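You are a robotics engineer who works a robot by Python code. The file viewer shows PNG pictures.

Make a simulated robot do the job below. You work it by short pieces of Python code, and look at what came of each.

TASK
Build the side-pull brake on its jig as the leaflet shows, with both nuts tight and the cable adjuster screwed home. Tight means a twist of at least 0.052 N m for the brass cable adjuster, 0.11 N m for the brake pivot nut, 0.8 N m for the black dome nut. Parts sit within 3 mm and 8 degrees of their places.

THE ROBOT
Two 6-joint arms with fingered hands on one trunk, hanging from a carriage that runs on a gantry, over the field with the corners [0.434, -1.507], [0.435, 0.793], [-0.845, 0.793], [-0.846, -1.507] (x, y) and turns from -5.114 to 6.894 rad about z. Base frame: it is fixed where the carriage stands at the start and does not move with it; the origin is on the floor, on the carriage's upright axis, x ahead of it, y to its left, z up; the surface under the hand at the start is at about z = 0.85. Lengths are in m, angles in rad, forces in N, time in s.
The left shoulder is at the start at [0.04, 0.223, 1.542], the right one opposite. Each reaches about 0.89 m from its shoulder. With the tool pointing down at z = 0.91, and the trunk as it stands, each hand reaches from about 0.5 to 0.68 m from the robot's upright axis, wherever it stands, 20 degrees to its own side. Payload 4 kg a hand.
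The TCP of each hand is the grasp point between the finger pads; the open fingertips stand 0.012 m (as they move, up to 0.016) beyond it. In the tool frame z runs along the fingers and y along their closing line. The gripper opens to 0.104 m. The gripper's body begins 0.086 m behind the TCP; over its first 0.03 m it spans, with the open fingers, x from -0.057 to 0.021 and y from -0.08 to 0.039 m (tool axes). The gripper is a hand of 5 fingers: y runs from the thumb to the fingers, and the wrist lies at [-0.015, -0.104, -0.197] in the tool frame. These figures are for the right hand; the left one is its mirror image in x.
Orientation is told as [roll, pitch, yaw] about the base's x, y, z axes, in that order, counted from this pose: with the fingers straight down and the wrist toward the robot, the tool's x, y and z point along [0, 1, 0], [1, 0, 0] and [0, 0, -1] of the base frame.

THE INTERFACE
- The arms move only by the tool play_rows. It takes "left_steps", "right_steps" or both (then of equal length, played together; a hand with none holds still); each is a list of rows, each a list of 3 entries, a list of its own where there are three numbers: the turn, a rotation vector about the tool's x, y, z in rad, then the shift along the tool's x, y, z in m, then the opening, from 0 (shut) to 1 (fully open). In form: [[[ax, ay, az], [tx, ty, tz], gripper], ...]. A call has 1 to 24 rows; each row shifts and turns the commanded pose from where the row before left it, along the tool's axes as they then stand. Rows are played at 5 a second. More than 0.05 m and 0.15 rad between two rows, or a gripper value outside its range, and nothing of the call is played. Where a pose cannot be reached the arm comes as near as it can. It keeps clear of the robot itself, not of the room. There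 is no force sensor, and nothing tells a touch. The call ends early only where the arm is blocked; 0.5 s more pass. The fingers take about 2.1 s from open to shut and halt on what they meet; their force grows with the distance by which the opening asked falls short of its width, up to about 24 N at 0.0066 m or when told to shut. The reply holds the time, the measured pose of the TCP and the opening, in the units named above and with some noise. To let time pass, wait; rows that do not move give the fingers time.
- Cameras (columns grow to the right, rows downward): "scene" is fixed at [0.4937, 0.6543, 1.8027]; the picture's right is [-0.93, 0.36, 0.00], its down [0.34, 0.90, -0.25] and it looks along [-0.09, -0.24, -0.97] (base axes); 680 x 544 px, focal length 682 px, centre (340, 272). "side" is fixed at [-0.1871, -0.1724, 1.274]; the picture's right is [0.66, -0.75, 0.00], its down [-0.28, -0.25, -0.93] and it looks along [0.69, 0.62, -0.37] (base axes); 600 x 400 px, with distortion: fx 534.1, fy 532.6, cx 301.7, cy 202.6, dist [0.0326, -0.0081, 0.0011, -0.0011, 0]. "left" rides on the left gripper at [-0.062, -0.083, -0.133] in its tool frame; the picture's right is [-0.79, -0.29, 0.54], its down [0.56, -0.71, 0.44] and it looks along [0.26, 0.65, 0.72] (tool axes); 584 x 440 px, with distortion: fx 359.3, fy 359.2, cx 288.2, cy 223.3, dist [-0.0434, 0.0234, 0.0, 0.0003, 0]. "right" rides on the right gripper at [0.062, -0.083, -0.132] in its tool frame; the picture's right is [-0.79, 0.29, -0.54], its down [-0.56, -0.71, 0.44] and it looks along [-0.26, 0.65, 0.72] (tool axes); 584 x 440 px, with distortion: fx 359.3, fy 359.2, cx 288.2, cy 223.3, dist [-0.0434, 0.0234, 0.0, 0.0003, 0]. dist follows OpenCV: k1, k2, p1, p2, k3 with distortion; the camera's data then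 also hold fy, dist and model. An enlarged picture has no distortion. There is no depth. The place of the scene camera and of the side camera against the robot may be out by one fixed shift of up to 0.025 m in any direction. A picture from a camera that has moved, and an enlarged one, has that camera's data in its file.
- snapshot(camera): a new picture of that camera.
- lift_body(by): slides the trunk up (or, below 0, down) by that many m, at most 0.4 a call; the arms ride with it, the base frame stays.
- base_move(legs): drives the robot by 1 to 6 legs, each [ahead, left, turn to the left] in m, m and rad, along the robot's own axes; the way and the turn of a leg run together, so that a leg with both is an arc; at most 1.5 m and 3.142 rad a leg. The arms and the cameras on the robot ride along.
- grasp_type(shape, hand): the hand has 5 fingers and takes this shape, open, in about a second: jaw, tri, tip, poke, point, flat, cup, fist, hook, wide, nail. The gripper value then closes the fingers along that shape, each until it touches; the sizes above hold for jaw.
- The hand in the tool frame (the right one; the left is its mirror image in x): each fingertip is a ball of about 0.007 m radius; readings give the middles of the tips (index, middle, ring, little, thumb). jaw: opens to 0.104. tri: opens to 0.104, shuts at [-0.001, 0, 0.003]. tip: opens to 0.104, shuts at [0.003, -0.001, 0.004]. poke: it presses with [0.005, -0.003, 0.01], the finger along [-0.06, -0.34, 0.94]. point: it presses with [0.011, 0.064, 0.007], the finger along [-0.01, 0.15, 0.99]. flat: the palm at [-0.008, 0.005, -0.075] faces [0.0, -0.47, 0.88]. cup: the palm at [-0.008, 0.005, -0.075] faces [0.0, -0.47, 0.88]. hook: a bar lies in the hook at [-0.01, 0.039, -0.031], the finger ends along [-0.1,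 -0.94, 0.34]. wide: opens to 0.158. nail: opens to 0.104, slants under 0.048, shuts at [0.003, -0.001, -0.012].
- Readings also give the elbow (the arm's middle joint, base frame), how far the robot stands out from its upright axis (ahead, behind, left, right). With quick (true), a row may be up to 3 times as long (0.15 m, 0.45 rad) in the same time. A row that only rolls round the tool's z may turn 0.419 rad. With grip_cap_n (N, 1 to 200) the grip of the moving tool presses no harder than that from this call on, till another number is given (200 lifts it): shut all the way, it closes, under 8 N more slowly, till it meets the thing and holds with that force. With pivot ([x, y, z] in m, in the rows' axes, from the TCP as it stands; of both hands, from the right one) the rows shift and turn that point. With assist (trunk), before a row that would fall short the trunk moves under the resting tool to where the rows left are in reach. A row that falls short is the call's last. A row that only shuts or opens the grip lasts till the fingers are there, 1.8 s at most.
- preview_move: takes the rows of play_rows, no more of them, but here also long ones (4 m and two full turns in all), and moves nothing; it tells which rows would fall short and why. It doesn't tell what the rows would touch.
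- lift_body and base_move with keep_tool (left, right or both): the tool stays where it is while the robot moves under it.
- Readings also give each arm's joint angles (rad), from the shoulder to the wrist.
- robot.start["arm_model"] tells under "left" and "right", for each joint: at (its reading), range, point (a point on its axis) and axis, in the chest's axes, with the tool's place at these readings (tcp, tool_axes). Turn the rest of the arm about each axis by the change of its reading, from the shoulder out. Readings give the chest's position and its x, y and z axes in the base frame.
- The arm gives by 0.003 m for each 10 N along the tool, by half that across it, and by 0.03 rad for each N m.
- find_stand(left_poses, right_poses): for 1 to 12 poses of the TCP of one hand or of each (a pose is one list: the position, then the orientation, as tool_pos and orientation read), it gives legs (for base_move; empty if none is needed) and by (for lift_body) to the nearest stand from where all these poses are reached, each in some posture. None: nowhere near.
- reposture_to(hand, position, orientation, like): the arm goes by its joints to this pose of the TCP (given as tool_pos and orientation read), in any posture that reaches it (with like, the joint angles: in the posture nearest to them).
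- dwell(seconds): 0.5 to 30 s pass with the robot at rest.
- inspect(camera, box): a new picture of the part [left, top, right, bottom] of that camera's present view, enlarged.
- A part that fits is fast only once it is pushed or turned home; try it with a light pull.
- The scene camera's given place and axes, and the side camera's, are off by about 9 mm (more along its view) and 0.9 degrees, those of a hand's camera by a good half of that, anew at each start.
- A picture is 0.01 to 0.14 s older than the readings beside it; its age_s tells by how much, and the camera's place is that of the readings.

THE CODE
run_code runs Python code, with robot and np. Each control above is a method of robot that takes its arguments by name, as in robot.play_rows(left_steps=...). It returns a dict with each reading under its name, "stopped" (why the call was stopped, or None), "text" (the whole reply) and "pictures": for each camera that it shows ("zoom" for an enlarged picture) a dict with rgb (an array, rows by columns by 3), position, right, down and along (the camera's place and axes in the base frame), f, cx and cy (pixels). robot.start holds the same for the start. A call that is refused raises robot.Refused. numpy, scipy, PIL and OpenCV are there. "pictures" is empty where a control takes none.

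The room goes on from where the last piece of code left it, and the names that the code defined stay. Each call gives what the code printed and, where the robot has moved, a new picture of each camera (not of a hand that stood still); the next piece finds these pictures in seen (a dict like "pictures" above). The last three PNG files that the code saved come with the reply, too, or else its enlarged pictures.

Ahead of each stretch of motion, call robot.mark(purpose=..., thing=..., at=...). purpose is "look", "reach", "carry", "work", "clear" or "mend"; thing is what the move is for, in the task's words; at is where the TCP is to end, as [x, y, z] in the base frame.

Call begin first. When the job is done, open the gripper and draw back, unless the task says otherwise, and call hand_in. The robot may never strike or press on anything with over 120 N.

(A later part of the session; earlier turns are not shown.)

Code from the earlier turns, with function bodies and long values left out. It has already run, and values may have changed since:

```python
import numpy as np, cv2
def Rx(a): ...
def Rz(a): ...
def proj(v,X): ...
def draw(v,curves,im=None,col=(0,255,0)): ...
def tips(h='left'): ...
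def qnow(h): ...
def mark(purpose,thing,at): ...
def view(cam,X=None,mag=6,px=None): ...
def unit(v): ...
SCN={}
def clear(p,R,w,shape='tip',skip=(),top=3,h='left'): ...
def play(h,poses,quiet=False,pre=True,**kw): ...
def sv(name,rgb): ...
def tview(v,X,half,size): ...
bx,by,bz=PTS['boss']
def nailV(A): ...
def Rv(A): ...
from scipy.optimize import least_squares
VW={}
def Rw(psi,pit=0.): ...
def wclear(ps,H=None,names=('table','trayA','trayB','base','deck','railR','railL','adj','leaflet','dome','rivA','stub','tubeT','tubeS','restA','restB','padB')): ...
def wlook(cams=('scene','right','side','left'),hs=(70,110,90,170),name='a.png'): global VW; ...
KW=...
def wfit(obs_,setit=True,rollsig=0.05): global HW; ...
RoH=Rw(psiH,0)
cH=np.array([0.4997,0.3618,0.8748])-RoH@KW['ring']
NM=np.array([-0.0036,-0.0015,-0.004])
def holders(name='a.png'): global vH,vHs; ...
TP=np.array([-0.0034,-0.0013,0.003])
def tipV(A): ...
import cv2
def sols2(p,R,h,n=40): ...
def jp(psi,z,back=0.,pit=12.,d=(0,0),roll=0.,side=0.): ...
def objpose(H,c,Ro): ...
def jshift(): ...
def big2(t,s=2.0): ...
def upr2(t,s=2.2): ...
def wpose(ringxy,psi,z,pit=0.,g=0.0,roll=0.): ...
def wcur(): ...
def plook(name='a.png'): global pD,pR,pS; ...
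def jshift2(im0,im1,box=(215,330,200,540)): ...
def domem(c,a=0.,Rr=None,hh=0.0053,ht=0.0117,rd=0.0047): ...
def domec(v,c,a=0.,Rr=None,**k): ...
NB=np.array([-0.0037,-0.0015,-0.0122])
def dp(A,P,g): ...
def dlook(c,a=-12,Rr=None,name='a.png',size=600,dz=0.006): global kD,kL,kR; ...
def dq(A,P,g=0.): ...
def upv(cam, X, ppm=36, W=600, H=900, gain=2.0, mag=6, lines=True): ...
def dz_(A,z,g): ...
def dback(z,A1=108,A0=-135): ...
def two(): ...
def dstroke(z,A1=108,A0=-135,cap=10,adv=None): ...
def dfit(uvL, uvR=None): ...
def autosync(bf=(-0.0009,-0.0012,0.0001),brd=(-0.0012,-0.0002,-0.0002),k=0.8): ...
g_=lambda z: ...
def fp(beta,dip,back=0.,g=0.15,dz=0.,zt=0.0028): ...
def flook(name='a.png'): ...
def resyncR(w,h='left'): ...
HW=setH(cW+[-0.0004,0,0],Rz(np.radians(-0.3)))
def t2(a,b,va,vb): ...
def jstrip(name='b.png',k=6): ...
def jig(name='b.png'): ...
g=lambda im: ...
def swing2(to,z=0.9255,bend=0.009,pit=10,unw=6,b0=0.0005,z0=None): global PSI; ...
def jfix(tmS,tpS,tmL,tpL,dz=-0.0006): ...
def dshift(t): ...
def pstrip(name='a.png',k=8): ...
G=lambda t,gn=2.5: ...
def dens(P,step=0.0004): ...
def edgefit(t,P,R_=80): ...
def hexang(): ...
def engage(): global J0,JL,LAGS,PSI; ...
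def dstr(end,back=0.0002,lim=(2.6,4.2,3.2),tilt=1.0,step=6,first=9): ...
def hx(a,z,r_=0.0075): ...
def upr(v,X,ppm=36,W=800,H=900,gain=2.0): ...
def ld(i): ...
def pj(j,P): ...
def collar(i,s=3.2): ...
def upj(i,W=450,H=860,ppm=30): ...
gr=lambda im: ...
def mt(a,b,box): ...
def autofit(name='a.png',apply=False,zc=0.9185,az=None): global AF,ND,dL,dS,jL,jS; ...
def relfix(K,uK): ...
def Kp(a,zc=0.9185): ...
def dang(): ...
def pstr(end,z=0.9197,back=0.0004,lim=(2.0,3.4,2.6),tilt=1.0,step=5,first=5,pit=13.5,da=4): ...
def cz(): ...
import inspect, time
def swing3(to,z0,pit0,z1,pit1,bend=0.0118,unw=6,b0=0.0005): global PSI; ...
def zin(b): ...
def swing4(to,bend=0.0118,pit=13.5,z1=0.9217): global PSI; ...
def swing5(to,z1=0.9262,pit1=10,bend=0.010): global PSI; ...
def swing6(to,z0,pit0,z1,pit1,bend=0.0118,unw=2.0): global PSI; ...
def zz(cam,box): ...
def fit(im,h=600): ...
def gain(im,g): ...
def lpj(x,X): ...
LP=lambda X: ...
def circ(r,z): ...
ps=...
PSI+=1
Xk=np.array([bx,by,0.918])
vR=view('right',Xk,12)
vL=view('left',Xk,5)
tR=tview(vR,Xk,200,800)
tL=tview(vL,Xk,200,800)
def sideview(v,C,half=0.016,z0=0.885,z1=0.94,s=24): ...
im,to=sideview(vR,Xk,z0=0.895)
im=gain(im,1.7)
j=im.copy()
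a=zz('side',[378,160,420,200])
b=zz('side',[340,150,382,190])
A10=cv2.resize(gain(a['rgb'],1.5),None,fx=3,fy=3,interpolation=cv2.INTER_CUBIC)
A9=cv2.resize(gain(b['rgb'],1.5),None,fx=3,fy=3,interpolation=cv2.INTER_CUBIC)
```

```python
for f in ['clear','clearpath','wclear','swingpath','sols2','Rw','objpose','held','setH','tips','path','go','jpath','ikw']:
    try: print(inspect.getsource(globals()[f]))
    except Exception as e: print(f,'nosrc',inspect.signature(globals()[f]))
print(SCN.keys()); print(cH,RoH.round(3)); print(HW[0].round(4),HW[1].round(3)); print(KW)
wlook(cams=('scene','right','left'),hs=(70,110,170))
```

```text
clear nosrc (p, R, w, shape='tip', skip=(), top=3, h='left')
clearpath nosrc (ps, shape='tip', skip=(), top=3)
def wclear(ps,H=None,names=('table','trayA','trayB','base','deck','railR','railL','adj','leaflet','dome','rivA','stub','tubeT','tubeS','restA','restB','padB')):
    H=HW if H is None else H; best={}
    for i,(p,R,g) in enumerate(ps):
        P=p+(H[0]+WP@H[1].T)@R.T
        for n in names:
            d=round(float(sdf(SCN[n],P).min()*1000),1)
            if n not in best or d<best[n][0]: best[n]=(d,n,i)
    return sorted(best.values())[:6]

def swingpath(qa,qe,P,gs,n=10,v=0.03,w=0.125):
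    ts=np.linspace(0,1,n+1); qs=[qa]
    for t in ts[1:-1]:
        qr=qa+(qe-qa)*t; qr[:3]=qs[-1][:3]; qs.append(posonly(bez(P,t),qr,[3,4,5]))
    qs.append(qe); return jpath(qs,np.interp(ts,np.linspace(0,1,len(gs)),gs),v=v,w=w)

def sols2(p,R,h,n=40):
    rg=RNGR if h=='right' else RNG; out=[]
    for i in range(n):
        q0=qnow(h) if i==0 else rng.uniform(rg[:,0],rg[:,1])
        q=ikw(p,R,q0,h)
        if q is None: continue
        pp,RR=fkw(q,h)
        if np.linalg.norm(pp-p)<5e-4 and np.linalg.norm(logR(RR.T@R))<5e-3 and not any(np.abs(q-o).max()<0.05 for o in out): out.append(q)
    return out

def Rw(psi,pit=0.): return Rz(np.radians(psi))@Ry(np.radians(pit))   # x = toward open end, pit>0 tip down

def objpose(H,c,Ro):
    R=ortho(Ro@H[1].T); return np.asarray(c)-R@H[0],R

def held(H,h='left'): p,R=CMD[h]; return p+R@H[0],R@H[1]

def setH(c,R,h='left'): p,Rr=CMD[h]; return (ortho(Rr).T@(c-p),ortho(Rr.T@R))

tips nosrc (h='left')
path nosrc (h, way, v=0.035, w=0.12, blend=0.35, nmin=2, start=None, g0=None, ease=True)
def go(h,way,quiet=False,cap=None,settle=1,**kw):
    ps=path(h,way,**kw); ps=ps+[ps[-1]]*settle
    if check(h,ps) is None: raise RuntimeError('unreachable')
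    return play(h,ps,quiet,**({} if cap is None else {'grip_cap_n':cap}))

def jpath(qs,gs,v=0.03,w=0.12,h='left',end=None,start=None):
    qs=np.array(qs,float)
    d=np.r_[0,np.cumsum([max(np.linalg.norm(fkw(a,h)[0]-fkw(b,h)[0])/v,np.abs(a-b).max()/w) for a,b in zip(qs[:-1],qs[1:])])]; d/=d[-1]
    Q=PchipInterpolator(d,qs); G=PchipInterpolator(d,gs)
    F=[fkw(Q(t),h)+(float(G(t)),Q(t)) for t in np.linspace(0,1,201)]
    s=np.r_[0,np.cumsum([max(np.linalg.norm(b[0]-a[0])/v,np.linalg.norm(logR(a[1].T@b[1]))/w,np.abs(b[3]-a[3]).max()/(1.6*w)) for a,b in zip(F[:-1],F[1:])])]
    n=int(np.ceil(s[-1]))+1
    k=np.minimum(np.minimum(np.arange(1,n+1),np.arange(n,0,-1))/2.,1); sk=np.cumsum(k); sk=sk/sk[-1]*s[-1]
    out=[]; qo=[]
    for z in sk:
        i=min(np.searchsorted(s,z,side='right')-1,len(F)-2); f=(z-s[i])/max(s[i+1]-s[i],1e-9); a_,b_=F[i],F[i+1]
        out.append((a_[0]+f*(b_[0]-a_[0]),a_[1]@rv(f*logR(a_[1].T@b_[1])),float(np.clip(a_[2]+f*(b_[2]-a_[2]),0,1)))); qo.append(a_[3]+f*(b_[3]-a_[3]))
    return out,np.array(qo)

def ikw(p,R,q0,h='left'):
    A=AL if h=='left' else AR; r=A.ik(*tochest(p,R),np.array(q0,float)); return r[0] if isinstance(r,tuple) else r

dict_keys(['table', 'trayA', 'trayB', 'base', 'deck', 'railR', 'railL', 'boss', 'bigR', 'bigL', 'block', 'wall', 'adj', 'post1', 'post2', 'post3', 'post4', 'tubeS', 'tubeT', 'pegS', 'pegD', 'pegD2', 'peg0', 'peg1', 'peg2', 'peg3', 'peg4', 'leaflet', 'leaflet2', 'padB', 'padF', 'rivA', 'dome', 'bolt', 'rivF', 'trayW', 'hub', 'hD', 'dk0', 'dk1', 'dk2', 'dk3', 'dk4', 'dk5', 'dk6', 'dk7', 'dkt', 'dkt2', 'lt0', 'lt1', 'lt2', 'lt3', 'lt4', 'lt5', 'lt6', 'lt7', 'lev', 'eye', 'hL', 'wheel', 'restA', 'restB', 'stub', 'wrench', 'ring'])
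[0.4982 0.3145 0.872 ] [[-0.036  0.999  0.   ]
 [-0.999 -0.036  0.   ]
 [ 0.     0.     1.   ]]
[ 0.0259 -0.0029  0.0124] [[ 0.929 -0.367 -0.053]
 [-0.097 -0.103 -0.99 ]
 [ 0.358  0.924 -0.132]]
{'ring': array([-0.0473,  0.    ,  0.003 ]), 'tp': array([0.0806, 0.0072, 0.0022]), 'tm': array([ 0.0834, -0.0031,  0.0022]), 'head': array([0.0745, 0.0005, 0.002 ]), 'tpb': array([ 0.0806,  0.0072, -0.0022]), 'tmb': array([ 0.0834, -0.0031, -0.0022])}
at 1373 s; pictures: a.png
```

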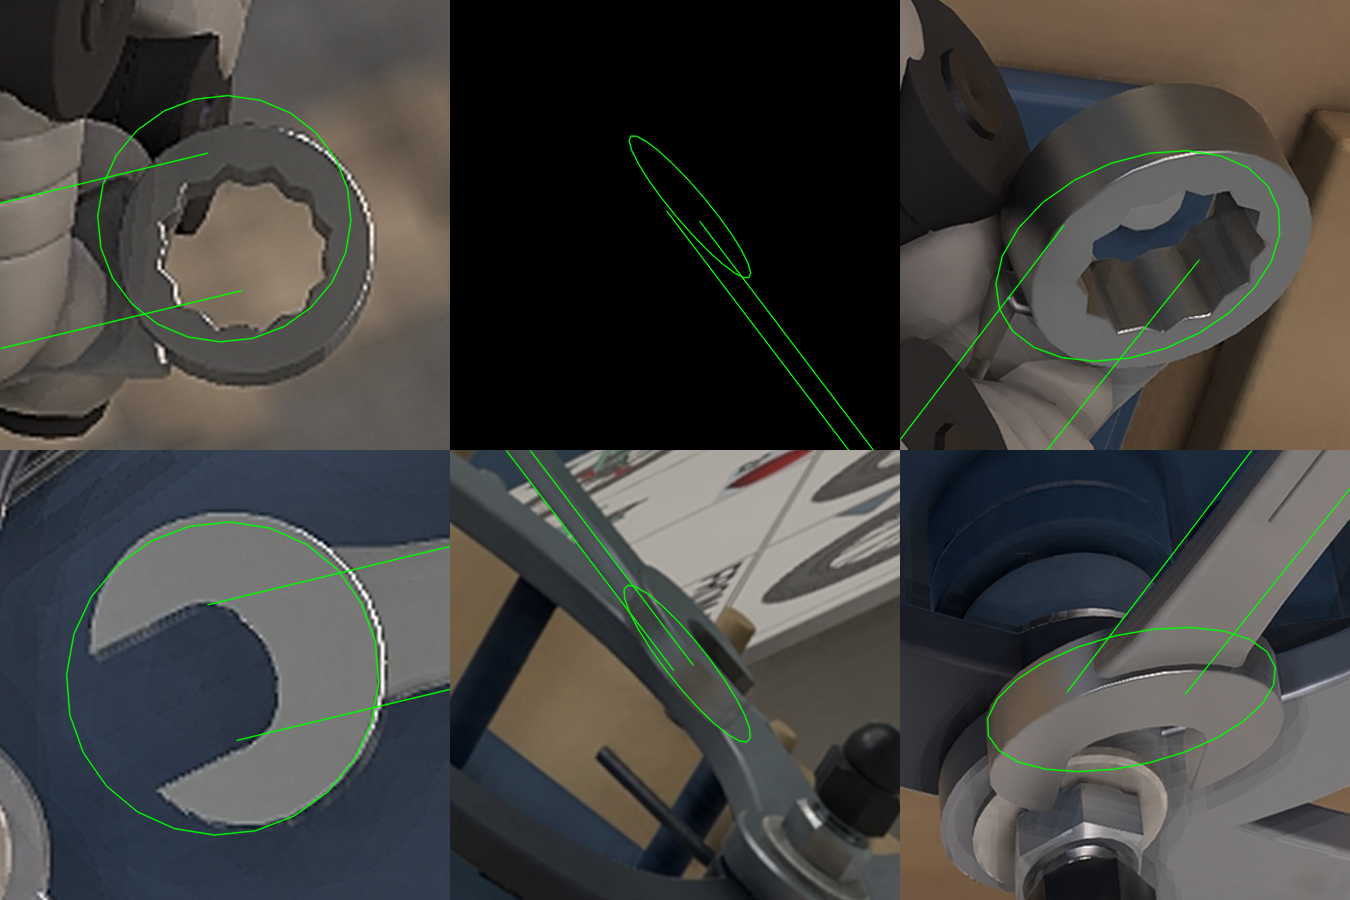

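```python
wfit([(VW['r','scene'],243,254,'ring'),(VW['r','left'],271,250,'ring'),(VW['o','scene'],157,340,'tp'),(VW['o','scene'],91,201,'tm'),(VW['o','left'],293,328,'tp'),(VW['o','left'],155,346,'tm')])
print(SCN['restA'],SCN['restB'],SCN['tubeT'],SCN['padB'],SCN['trayA'])
tp=tips('left'); print('tips in wrench frame',((tp-HW[0])@HW[1]).round(4))
def restpose(al,dy=0.02,dz=0.,psi=-92.,g=0.,dx=0.,pit=0.):
    Ro=Rw(psi,pit)@Rx(np.radians(-al)); a=np.radians(al)
    c=np.array([cH[0]+dx,cH[1]+dy,0.8705+0.0049*np.sin(a)+0.0014*np.cos(a)+dz])
    p,R=objpose(HW,c,Ro); return p,R,g
SK=('wrench','ring','dome')
for al in (40,50,60,70):
  for dy in (0.015,0.024):
    p,R,g=restpose(al,dy); S=sols2(p,R,'left',12)
    print(al,dy,p.round(3),clear(p,R,0.0,'tri',skip=SK,top=4),clear(p,R,0.012,'tri',skip=SK,top=2),wclear([(p,R,g)])[:2],[q.round(2) for q in S])
print(qnow('left').round(2))
```

```text
res [-0.1 -0.1  0.1 -0.1  0.1 -0.1 -0.   0.2 -0.1  0.  -0.   0. ] shift mm [-0.2  1.8  0.3] rot deg [-0.  -1.9 -0.9]
head [0.3703 0.4608 0.927 ] ring [0.2531 0.4841 0.9504] grip [0.2986 0.4751 0.9413] pitch 11.1 psi -11.2
HW [ 0.0248 -0.0033  0.0137]
('box', [0.481, 0.266, 0.85], [0.51, 0.274, 0.8705]) ('box', [0.481, 0.333, 0.85], [0.51, 0.341, 0.8705]) ('cyl', np.float64(0.4345890733950903), np.float64(0.3580090767195907), 0.0052, np.float64(0.8863806728449775)) ('cap', array([0.4573, 0.3074, 0.8665]), array([0.4529, 0.2672, 0.8665]), 0.007) ('box', [0.29, np.float64(0.2175731139101858), 0.85], [0.525, 0.3828, 0.859])
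tips in wrench frame [[-0.033   0.0006 -0.0027]
 [-0.0181 -0.0052 -0.0036]
 [-0.0254 -0.0754  0.0121]
 [-0.0112 -0.0841  0.0141]
 [-0.0266 -0.0018  0.0053]]
40 0.015 [0.496 0.358 0.878] [(-1.0, 'middle', 'restB'), (0.1, 'ring', 'tubeT'), (0.6, 'middle', 'tubeT'), (2.8, 'index', 'trayA')] [(-1.3, 'index', 'trayA'), (-0.4, 'middle', 'restB')] [(0.0, 'restA', 0), (0.0, 'restB', 0)] [array([ 0.01,  0.54,  1.4 , -2.39,  1.39, -0.5 ]), array([-0.01,  0.28,  1.65,  0.48, -1.58,  2.79])]
40 0.024 [0.496 0.367 0.878] [(0.1, 'ring', 'tubeT'), (2.8, 'index', 'trayA'), (5.8, 'middle', 'trayA'), (6.7, 'middle', 'tubeT')] [(-1.3, 'index', 'trayA'), (0.1, 'ring', 'tubeT')] [(-3.3, 'restA', 0), (0.0, 'restB', 0)] [array([ 0.01,  0.56,  1.38, -2.37,  1.39, -0.52]), array([-0.01,  0.31,  1.64,  0.51, -1.57,  2.79])]
50 0.015 [0.497 0.358 0.879] [(-0.2, 'middle', 'restB'), (3.2, 'middle', 'tubeT'), (3.9, 'index', 'trayA'), (7.8, 'middle', 'trayA')] [(-0.3, 'middle', 'restB'), (0.6, 'index', 'trayA')] [(0.0, 'restA', 0), (0.0, 'restB', 0)] [array([ 0.13,  0.5 ,  1.3 , -2.47,  1.6 , -0.5 ]), array([ 0.11,  0.25,  1.54,  0.44, -1.77,  2.8 ])]
50 0.024 [0.497 0.367 0.879] [(3.9, 'index', 'trayA'), (7.8, 'middle', 'trayA'), (8.2, 'middle', 'restB'), (8.6, 'middle', 'tubeT')] [(0.6, 'index', 'trayA'), (4.5, 'middle', 'trayA')] [(-3.4, 'restA', 0), (0.0, 'restB', 0)] [array([ 0.11,  0.27,  1.53,  0.46, -1.76,  2.79]), array([ 0.13,  0.52,  1.29, -2.46,  1.6 , -0.51])]
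60 0.015 [0.498 0.358 0.88 ] [(0.9, 'middle', 'restB'), (4.9, 'index', 'trayA'), (8.8, 'thumb', 'restB'), (9.7, 'middle', 'trayA')] [(0.4, 'middle', 'restB'), (2.5, 'index', 'trayA')] [(0.0, 'restA', 0), (0.0, 'restB', 0)] [array([ 0.24,  0.22,  1.38,  0.39, -1.91,  2.79]), array([ 0.26,  0.45,  1.17, -2.57,  1.78, -0.51])]
60 0.024 [0.498 0.367 0.88 ] [(4.9, 'index', 'trayA'), (8.8, 'middle', 'restB'), (9.7, 'middle', 'trayA'), (12.7, 'thumb', 'trayA')] [(2.5, 'index', 'trayA'), (7.3, 'middle', 'trayA')] [(-3.4, 'restA', 0), (0.0, 'restB', 0)] [array([ 0.24,  0.24,  1.37,  0.4 , -1.91,  2.78]), array([ 0.26,  0.47,  1.15, -2.56,  1.77, -0.53])]
70 0.015 [0.498 0.358 0.88 ] [(2.2, 'middle', 'restB'), (6.0, 'index', 'trayA'), (8.2, 'thumb', 'restB'), (11.4, 'middle', 'trayA')] [(1.9, 'middle', 'restB'), (4.5, 'index', 'trayA')] [(-0.0, 'restA', 0), (-0.0, 'restB', 0)] [array([ 0.39,  0.4 ,  0.98, -2.69,  1.9 , -0.55])]
70 0.024 [0.498 0.367 0.88 ] [(6.0, 'index', 'trayA'), (9.4, 'middle', 'restB'), (11.4, 'middle', 'trayA'), (11.6, 'thumb', 'trayA')] [(4.5, 'index', 'trayA'), (9.8, 'middle', 'restB')] [(-3.5, 'restA', 0), (-0.0, 'restB', 0)] [array([ 0.38,  0.2 ,  1.14,  0.33, -2.01,  2.76]), array([ 0.4 ,  0.42,  0.96, -2.69,  1.9 , -0.56])]
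[-0.66  0.12  2.   -0.61 -1.24 -1.99]
at 1373 s; pictures: none, as the robot has not moved
```

```python
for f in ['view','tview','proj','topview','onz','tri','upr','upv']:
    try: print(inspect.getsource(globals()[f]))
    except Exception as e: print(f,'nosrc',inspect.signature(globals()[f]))
XB=np.array([0.455,0.287,0.866]); XF=np.array([0.342,0.264,0.866])
rows=[]
for X in (XB,XF):
    row=[]
    for cm,m,h_ in (('scene',10,230),('right',7,260),('side',10,230)):
        row.append(G(tview(view(cm,X,m),X,h_,600),1.5)['rgb'])
    rows.append(np.hstack(row))
sv('a.png',np.vstack(rows))
```

```text
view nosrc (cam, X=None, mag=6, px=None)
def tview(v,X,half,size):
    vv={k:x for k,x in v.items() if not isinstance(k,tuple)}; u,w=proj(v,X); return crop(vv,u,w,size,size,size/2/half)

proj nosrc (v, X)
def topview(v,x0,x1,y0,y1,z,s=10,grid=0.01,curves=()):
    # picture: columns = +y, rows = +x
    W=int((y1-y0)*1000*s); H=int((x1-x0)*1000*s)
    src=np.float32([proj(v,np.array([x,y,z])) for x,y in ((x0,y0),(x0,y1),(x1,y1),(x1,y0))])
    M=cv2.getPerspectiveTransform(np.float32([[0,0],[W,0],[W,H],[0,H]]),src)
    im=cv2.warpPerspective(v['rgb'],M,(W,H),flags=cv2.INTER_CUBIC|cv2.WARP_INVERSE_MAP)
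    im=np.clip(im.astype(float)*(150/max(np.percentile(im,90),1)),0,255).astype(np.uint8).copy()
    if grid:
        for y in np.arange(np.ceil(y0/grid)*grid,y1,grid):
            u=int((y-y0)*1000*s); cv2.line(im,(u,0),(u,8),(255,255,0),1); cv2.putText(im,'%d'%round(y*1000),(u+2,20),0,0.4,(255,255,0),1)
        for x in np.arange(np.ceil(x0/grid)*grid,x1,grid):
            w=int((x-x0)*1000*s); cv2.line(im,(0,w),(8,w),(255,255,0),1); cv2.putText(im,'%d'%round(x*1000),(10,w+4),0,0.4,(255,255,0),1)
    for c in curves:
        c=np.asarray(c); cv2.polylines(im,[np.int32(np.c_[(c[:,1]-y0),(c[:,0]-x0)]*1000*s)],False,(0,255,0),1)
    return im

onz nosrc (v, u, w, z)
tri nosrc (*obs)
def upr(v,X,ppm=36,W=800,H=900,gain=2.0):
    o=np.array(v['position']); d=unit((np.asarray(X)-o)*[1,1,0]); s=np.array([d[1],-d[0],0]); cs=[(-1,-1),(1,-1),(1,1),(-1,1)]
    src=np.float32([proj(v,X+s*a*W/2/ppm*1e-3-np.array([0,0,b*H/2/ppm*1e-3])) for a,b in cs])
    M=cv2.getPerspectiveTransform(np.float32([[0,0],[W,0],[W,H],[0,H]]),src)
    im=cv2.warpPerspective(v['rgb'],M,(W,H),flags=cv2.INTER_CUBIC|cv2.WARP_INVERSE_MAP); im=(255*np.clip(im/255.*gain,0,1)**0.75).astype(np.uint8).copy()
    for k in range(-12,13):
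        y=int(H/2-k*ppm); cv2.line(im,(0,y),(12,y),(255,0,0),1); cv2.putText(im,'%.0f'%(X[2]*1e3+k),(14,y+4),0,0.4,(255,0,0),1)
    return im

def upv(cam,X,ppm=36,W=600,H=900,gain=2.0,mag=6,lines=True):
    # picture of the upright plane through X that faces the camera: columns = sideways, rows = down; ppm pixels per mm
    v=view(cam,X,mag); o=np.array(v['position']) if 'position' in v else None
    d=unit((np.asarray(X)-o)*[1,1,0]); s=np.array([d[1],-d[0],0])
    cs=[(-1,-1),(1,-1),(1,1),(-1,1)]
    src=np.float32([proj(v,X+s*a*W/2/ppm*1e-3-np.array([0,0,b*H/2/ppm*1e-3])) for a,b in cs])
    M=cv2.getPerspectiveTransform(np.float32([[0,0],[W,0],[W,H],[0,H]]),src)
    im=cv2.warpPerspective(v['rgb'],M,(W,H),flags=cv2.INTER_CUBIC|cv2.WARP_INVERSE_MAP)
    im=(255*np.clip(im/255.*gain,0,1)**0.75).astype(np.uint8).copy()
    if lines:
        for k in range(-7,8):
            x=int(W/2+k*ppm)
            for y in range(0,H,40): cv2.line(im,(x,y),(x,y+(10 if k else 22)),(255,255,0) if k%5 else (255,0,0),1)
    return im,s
at 1373 s; pictures: a.png
```

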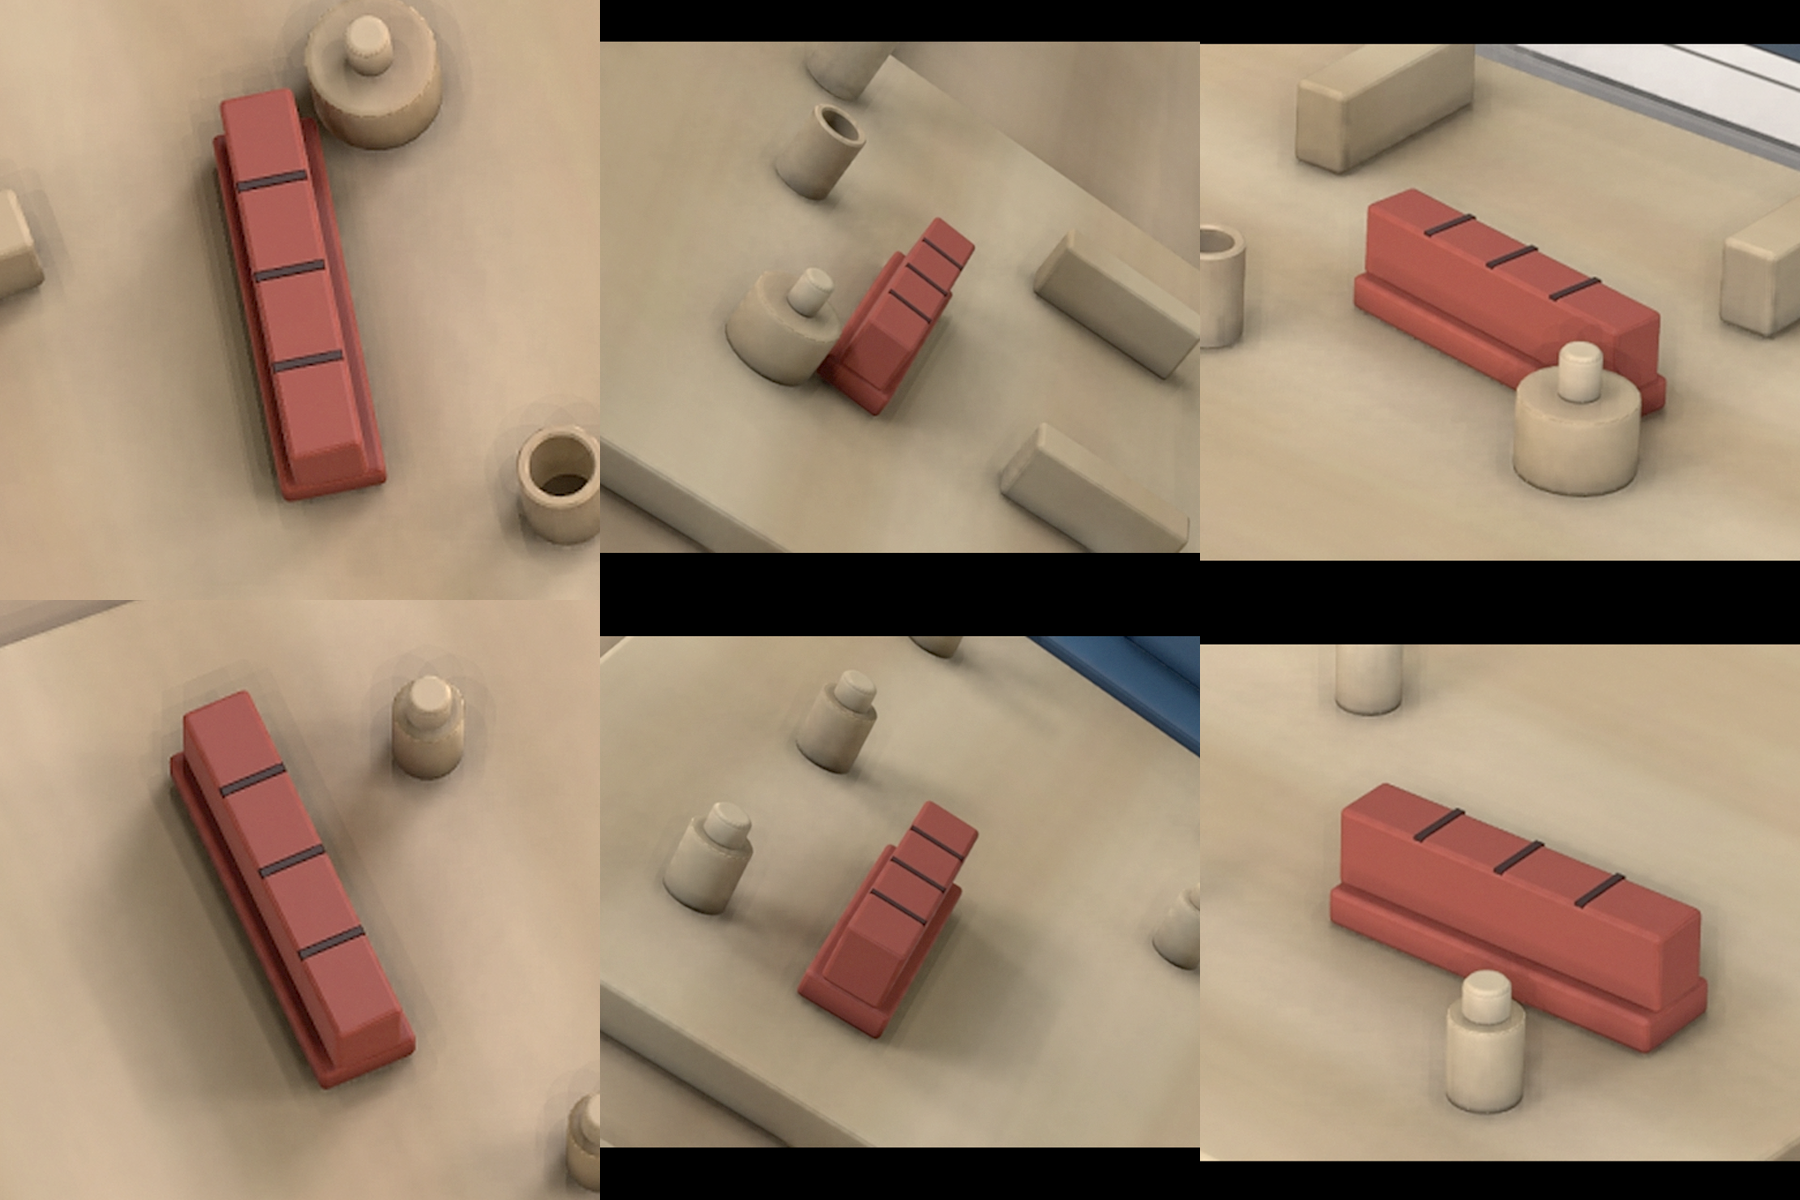

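```python
TV={}
for nm,X in (('B',XB),('F',XF)):
    for cm,m,h_ in (('scene',10,230),('right',7,260),('side',10,230)):
        TV[nm,cm]=tview(view(cm,X,m),X,h_,600)
# pad frame: x across, y along, z up (grooved face), origin centre of flange bottom
def padc(c,Ro,D):
    L,wb,wf,hf,H=D; pr=[(-wf/2,0),(wf/2,0),(wf/2,hf),(wb/2,hf),(wb/2,H),(-wb/2,H),(-wb/2,hf),(-wf/2,hf),(-wf/2,0)]
    cur=[np.array([[x,y,z] for x,z in pr]) for y in (-L/2,L/2)]+[np.array([[x,-L/2,z],[x,L/2,z]]) for x,z in pr[:-1]]
    return [c+k@Ro.T for k in cur]
ob=[('F','scene',183,115,(1,-1,'b')),('F','scene',247,90,(-1,-1,'b')),('F','scene',400,409,(-1,1,'b')),('F','scene',337,436,(1,1,'b')),('F','scene',171,160,(1,-1,'f')),('F','scene',324,476,(1,1,'f')),('F','scene',415,443,(-1,1,'f')),
('F','side',141,210,(-1,1,'b')),('F','side',186,183,(1,1,'b')),('F','side',500,310,(1,-1,'b')),('F','side',460,340,(-1,-1,'b')),('F','side',131,289,(-1,1,'f')),('F','side',131,319,(-1,1,'0')),('F','side',447,424,(-1,-1,'f')),('F','side',447,452,(-1,-1,'0')),('F','side',507,385,(1,-1,'f')),('F','side',507,414,(1,-1,'0')),
('B','scene',220,99,(1,-1,'b')),('B','scene',291,88,(-1,-1,'b')),('B','scene',362,443,(-1,1,'b')),('B','scene',291,455,(1,1,'b')),('B','scene',281,490,(1,1,'f')),('B','scene',386,473,(-1,1,'f')),
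('B','side',168,207,(-1,1,'b')),('B','side',213,188,(1,1,'b')),('B','side',459,311,(1,-1,'b')),('B','side',155,281,(-1,1,'f')),('B','side',155,305,(-1,1,'0'))]
def f(x):
    D=x[:5]; P={'F':(np.array([x[5],x[6],x[11]]),Rz(x[7])),'B':(np.array([x[8],x[9],x[11]]),Rz(x[10]))}; out=[]
    for nm,cm,u,w,(sx,sy,k) in ob:
        X=P[nm][0]+P[nm][1]@[sx*(D[1] if k=='b' else D[2])/2,sy*D[0]/2,{'b':D[4],'f':D[3],'0':0}[k]]
        out+=list(np.array(proj(TV[nm,cm],X))-[u,w]+(x[12:14] if cm=='side' else 0))
    return np.r_[out,x[12:14]*0.3]
s=least_squares(f,np.r_[0.042,0.0085,0.012,0.004,0.0135,0.342,0.264,0.1,0.455,0.287,-0.1,0.8585,0,0],x_scale=[.001]*7+[.02,.001,.001,.02,.001,3,3]); x=s.x
print((x[:5]*1e3).round(2),x[5:].round(4),np.degrees(x[[7,10]]).round(1),np.abs(s.fun).max())
PD=x[:5].copy(); PADF=(np.array([x[5],x[6],x[11]]),Rz(x[7])); PADB=(np.array([x[8],x[9],x[11]]),Rz(x[10]))
sv('a.png',np.vstack([np.hstack([draw(G(TV[nm,cm],1.5),padc(*P,PD)) for cm in ('scene','right','side')]) for nm,P in (('B',PADB),('F',PADF))]))
holders('b.png')
```

```text
[43.36  7.94 11.28  3.54 13.51] [ 0.3421  0.2617  0.048   0.455   0.2856 -0.1625  0.8581  0.9877 -3.6717] [ 2.7 -9.3] 3.8726004454957454
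at 1373 s; pictures: a.png, b.png
```

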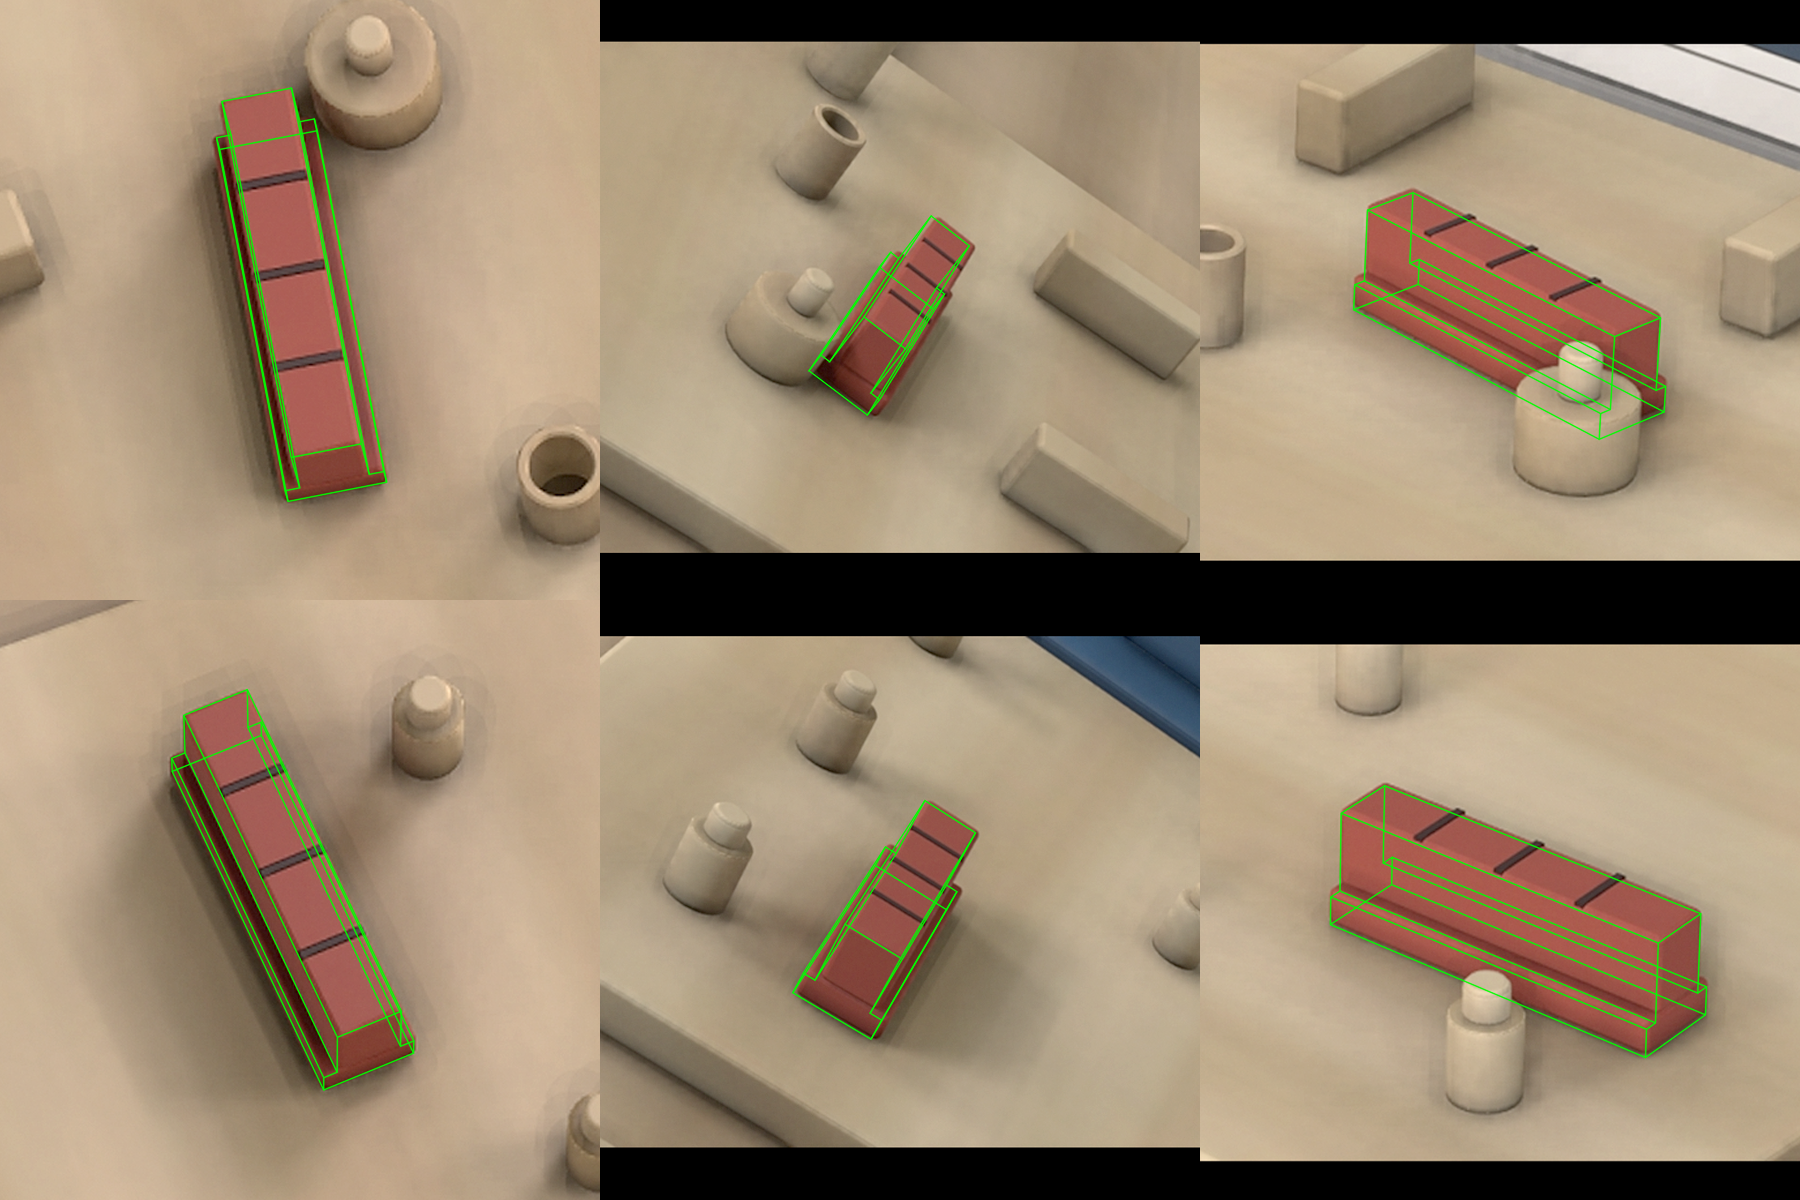

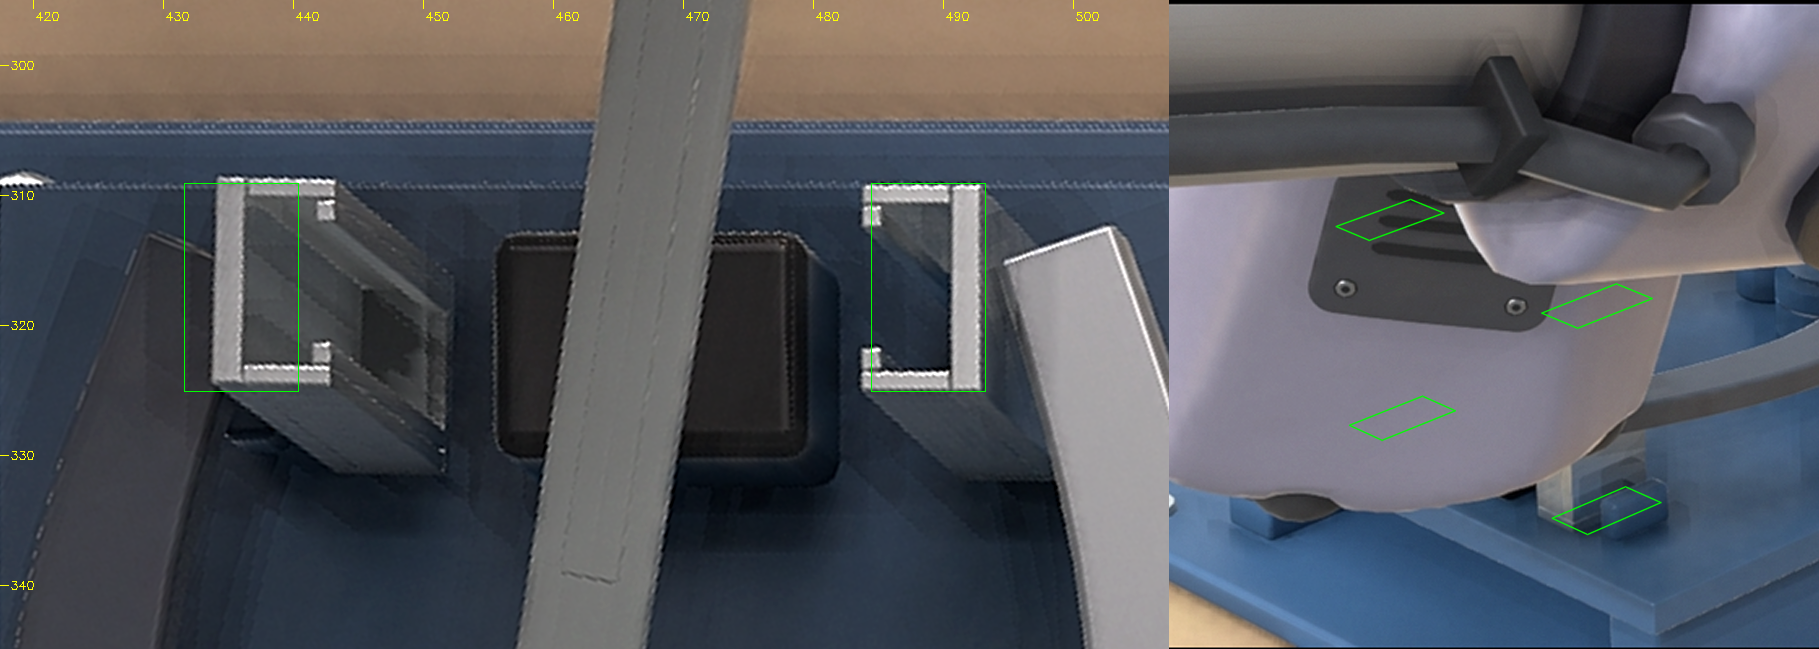

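```python
PD=np.array([0.044,0.0083,0.0118,0.0039,0.014])
print({k:SCN[k] for k in ('peg0','peg1','peg2','peg3','peg4','stub','tubeS','hD','hL','pegS','pegD','pegD2')})
print(TP,NM,NB, Rv(0).round(2), nailV(0).round(2), tipV(0).round(2))
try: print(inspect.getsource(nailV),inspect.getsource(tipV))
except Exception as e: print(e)
def padH(s,yc,th,zc=0.0095,RV=None,P=None):
    # s=+1: the +y end goes up (light holder); s=-1: the -y end goes up (dark holder). tool pose in the pad's frame
    RV=tipV(0) if RV is None else RV; P=TP if P is None else P
    Rt=Rx(np.radians(-s*th))@RV; pt=np.array([0,yc,zc])-Rt@P
    return (Rt.T@(-pt),Rt.T)
def padin(s,depth,hy=None,hx_=0.3171):
    # pad upright in the holder on side s, its lower end depth below the holder's top
    Ro=Rx(np.radians(90*s)); yb=by+s*(0.0308-0.0024-0.0006) if hy is None else hy
    return np.array([hx_,yb,0.9215-depth+PD[0]/2]),Ro
for s_,nm,PAD in ((-1,'F',PADF),(-1,'B',PADB),(1,'B',PADB),(1,'F',PADF)):
    for yc in (0.015,0.008,0.002):
        o=[]
        for th in (25,35,45,55):
            H=padH(s_,s_*yc,th); p,R=objpose(H,*PAD); c1=clear(p,R,0.015,'tip',skip=SK+('pad'+nm,),top=4); c1=[c for c in c1 if not(c[2]=='trayA' and c[1] in('index','thumb'))][0]
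            d=PD[0]/2+yc-0.0085; p,R=objpose(H,*padin(s_,d)); c2=clear(p,R,0.013,'tip',skip=SK+('hL' if s_>0 else 'hD',),top=1)[0]
            o.append((th,c1,c2))
        print(s_,nm,yc,*o,sep='\n    ')
```

```text
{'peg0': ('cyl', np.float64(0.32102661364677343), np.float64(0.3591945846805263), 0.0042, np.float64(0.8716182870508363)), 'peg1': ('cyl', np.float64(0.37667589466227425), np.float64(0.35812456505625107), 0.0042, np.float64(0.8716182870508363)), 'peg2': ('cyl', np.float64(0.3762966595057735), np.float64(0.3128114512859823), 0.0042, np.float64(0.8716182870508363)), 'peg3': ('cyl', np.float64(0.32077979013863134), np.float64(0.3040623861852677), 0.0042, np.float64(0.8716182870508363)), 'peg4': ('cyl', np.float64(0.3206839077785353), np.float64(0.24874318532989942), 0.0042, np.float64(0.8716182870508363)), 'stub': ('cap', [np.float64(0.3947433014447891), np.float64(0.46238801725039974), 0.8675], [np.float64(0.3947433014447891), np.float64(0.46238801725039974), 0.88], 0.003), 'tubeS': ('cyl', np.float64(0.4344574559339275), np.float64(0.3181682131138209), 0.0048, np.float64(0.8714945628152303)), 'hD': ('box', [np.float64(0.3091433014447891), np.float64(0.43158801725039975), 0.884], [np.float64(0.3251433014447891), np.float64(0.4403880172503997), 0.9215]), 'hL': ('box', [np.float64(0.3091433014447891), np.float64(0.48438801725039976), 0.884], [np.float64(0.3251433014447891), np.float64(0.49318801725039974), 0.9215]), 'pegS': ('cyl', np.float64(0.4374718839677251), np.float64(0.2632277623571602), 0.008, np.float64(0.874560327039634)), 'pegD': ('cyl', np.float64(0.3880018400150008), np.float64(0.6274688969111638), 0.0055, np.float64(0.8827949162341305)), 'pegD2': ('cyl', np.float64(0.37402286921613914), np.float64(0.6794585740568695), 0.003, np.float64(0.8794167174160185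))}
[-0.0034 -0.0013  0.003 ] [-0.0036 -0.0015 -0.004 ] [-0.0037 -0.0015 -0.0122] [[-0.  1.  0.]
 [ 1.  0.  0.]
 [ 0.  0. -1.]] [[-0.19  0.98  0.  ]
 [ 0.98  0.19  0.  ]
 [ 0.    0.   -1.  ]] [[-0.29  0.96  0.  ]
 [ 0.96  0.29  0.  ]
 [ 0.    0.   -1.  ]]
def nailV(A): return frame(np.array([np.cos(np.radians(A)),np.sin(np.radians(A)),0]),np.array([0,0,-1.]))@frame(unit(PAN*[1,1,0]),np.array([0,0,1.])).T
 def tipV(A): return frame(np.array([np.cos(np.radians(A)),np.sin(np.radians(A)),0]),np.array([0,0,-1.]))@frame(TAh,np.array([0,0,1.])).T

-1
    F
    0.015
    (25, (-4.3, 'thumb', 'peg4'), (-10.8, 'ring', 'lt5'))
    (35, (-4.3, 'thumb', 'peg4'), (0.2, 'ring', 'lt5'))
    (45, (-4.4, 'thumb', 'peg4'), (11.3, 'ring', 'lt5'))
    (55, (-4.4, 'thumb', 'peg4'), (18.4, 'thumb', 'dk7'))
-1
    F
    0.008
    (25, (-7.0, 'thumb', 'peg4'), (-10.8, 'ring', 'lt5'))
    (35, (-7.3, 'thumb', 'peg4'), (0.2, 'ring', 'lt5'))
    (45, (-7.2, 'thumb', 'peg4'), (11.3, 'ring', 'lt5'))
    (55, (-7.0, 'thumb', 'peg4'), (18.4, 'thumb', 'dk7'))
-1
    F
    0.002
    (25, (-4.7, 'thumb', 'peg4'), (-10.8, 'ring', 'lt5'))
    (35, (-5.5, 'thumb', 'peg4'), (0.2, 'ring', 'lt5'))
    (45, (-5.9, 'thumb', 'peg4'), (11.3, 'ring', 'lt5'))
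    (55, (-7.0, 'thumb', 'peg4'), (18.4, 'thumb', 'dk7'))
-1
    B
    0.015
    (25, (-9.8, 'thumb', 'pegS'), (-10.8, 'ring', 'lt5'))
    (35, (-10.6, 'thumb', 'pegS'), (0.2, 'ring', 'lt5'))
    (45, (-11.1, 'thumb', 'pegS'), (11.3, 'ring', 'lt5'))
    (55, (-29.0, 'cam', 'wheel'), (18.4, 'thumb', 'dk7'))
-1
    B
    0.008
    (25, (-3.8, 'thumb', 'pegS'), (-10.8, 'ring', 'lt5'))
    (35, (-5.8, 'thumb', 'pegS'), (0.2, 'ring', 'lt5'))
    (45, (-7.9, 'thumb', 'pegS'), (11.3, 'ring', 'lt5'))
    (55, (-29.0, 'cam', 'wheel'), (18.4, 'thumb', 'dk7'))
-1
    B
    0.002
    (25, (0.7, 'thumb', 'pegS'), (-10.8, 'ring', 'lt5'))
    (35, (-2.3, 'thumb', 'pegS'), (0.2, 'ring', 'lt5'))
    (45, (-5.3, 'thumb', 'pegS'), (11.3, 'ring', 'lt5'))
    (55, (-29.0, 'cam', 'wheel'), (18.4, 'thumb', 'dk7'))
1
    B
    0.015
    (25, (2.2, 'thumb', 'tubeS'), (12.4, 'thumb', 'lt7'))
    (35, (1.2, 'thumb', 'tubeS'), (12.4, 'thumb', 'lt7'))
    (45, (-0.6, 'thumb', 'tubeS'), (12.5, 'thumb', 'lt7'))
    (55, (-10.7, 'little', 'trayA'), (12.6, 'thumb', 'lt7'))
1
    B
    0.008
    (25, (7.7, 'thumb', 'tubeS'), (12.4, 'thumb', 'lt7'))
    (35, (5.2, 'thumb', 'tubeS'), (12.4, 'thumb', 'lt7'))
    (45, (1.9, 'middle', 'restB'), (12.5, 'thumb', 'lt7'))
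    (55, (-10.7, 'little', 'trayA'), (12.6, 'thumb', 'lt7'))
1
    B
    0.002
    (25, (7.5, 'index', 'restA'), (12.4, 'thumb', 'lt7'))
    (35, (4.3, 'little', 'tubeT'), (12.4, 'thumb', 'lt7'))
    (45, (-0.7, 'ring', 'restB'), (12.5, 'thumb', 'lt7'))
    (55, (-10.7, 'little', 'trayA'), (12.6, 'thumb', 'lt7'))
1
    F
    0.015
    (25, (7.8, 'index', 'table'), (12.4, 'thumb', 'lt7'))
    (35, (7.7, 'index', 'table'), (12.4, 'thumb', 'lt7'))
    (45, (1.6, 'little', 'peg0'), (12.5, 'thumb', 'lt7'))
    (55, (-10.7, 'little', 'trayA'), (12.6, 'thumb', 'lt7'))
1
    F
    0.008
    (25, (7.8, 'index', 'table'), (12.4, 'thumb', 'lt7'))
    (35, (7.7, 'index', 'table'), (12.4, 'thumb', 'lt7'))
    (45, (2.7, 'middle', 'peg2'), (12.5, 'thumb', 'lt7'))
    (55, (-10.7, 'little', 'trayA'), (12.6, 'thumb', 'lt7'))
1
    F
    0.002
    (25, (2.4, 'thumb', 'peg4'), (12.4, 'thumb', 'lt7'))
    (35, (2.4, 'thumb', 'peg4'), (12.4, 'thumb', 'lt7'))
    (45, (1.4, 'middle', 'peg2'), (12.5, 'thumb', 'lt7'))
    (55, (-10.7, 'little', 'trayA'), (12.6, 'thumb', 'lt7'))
at 1373 s; pictures: none, as the robot has not moved
```

```python
def padH2(yc,th,A=0,zc=0.0095):
    # pinch near the +y end, hand leaning toward +y by th; thumb toward -x (A=0) or +x (A=180)
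    Rt=Rx(np.radians(-th))@tipV(A); pt=np.array([0,yc,zc])-Rt@TP
    return (Rt.T@(-pt),Rt.T)
def padin2(s,depth,hy=None,hx_=0.3171):
    Ro=(np.eye(3) if s>0 else Rz(np.pi))@Rx(np.pi/2); yb=by+s*(0.0308-0.0024-0.0006) if hy is None else hy
    return np.array([hx_,yb,0.9215-depth+PD[0]/2]),Ro
for nm,PAD,s_,A,th,yc in (('B',PADB,1,0,30,0.012),('F',PADF,1,0,35,0.015),('F',PADF,-1,0,35,0.015),('F',PADF,-1,180,50,0.015),('B',PADB,-1,180,50,0.012),('B',PADB,-1,0,30,0.012)):
    H=padH2(yc,th,A); p,R=objpose(H,*PAD); print(nm,s_,A,th,'pick',clear(p,R,0.015,'tip',skip=SK+('pad'+nm,'trayA'),top=2),[q.round(2) for q in sols2(p,R,'left',16)])
    for d in (-0.005,0.026):
        p,R=objpose(H,*padin2(s_,d)); print('     place',clear(p,R,0.009,'tip',skip=SK+('hL' if s_>0 else 'hD',),top=2),[q.round(2) for q in sols2(p,R,'left',16)])
```

```text
B 1 0 30 pick [(3.8, 'thumb', 'tubeS'), (7.7, 'index', 'table')] [array([-0.23,  0.34,  1.75,  0.74, -0.94,  0.19]), array([-0.21,  0.52,  1.4 , -1.98,  0.76,  2.97])]
     place [(38.3, 'thumb', 'lt7'), (40.0, 'index', 'lt6')] [array([-0.67,  0.23,  1.77, -1.41, -0.92,  0.95]), array([-0.7 ,  0.4 ,  2.17,  2.09,  1.12, -2.57])]
     place [(11.7, 'thumb', 'lt7'), (14.4, 'index', 'lt6')] [array([-0.63,  0.21,  1.65, -1.49, -0.9 ,  1.05]), array([-0.66,  0.34,  2.06,  2.02,  1.04, -2.51])]
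F 1 0 35 pick [(7.7, 'index', 'table'), (8.6, 'thumb', 'table')] [array([-0.63,  0.33,  1.98,  0.64, -0.67,  0.44])]
     place [(41.1, 'thumb', 'lt7'), (42.7, 'index', 'lt6')] [array([-0.69,  0.25,  1.84, -1.28, -0.9 ,  0.9 ]), array([-0.72,  0.51,  2.21,  2.24,  1.17, -2.53])]
     place [(13.9, 'thumb', 'lt7'), (16.4, 'index', 'lt6')] [array([-0.66,  0.23,  1.72, -1.36, -0.87,  1.  ]), array([-0.68,  0.43,  2.11,  2.17,  1.08, -2.5 ])]
F -1 0 35 pick [(7.7, 'index', 'table'), (8.6, 'thumb', 'table')] [array([-0.63,  0.33,  1.98,  0.64, -0.67,  0.44])]
     place [(46.9, 'thumb', 'hL'), (48.9, 'index', 'dk7')] []
     place [(20.6, 'index', 'dk7'), (21.7, 'thumb', 'hL')] []
F -1 180 50 pick [(-25.0, 'cam', 'bigR'), (-20.8, 'cam', 'boss')] []
     place [(48.4, 'thumb', 'dk7'), (49.3, 'ring', 'hL')] []
     place [(19.3, 'ring', 'lt5'), (19.3, 'ring', 'lt6')] [array([-0.91,  1.37,  1.72,  2.83, -0.26, -0.82]), array([-0.88,  1.02,  1.53, -0.57,  0.44,  2.23])]
B -1 180 50 pick [(-36.5, 'wrist', 'leaflet'), (-22.3, 'cam', 'leaflet')] []
     place [(45.5, 'thumb', 'dk7'), (46.5, 'ring', 'hL')] []
     place [(16.3, 'ring', 'lt5'), (16.3, 'ring', 'lt6')] [array([-0.86,  1.01,  1.52, -0.6 ,  0.45,  2.25]), array([-0.89,  1.34,  1.73,  2.74, -0.25, -0.75])]
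B -1 0 30 pick [(3.8, 'thumb', 'tubeS'), (7.7, 'index', 'table')] [array([-0.23,  0.34,  1.75,  0.74, -0.94,  0.19]), array([-0.21,  0.52,  1.4 , -1.98,  0.76,  2.97])]
     place [(42.6, 'thumb', 'hL'), (46.2, 'index', 'dk7')] []
     place [(17.2, 'thumb', 'hL'), (17.8, 'cam', 'pegD')] []
at 1373 s; pictures: none, as the robot has not moved
```

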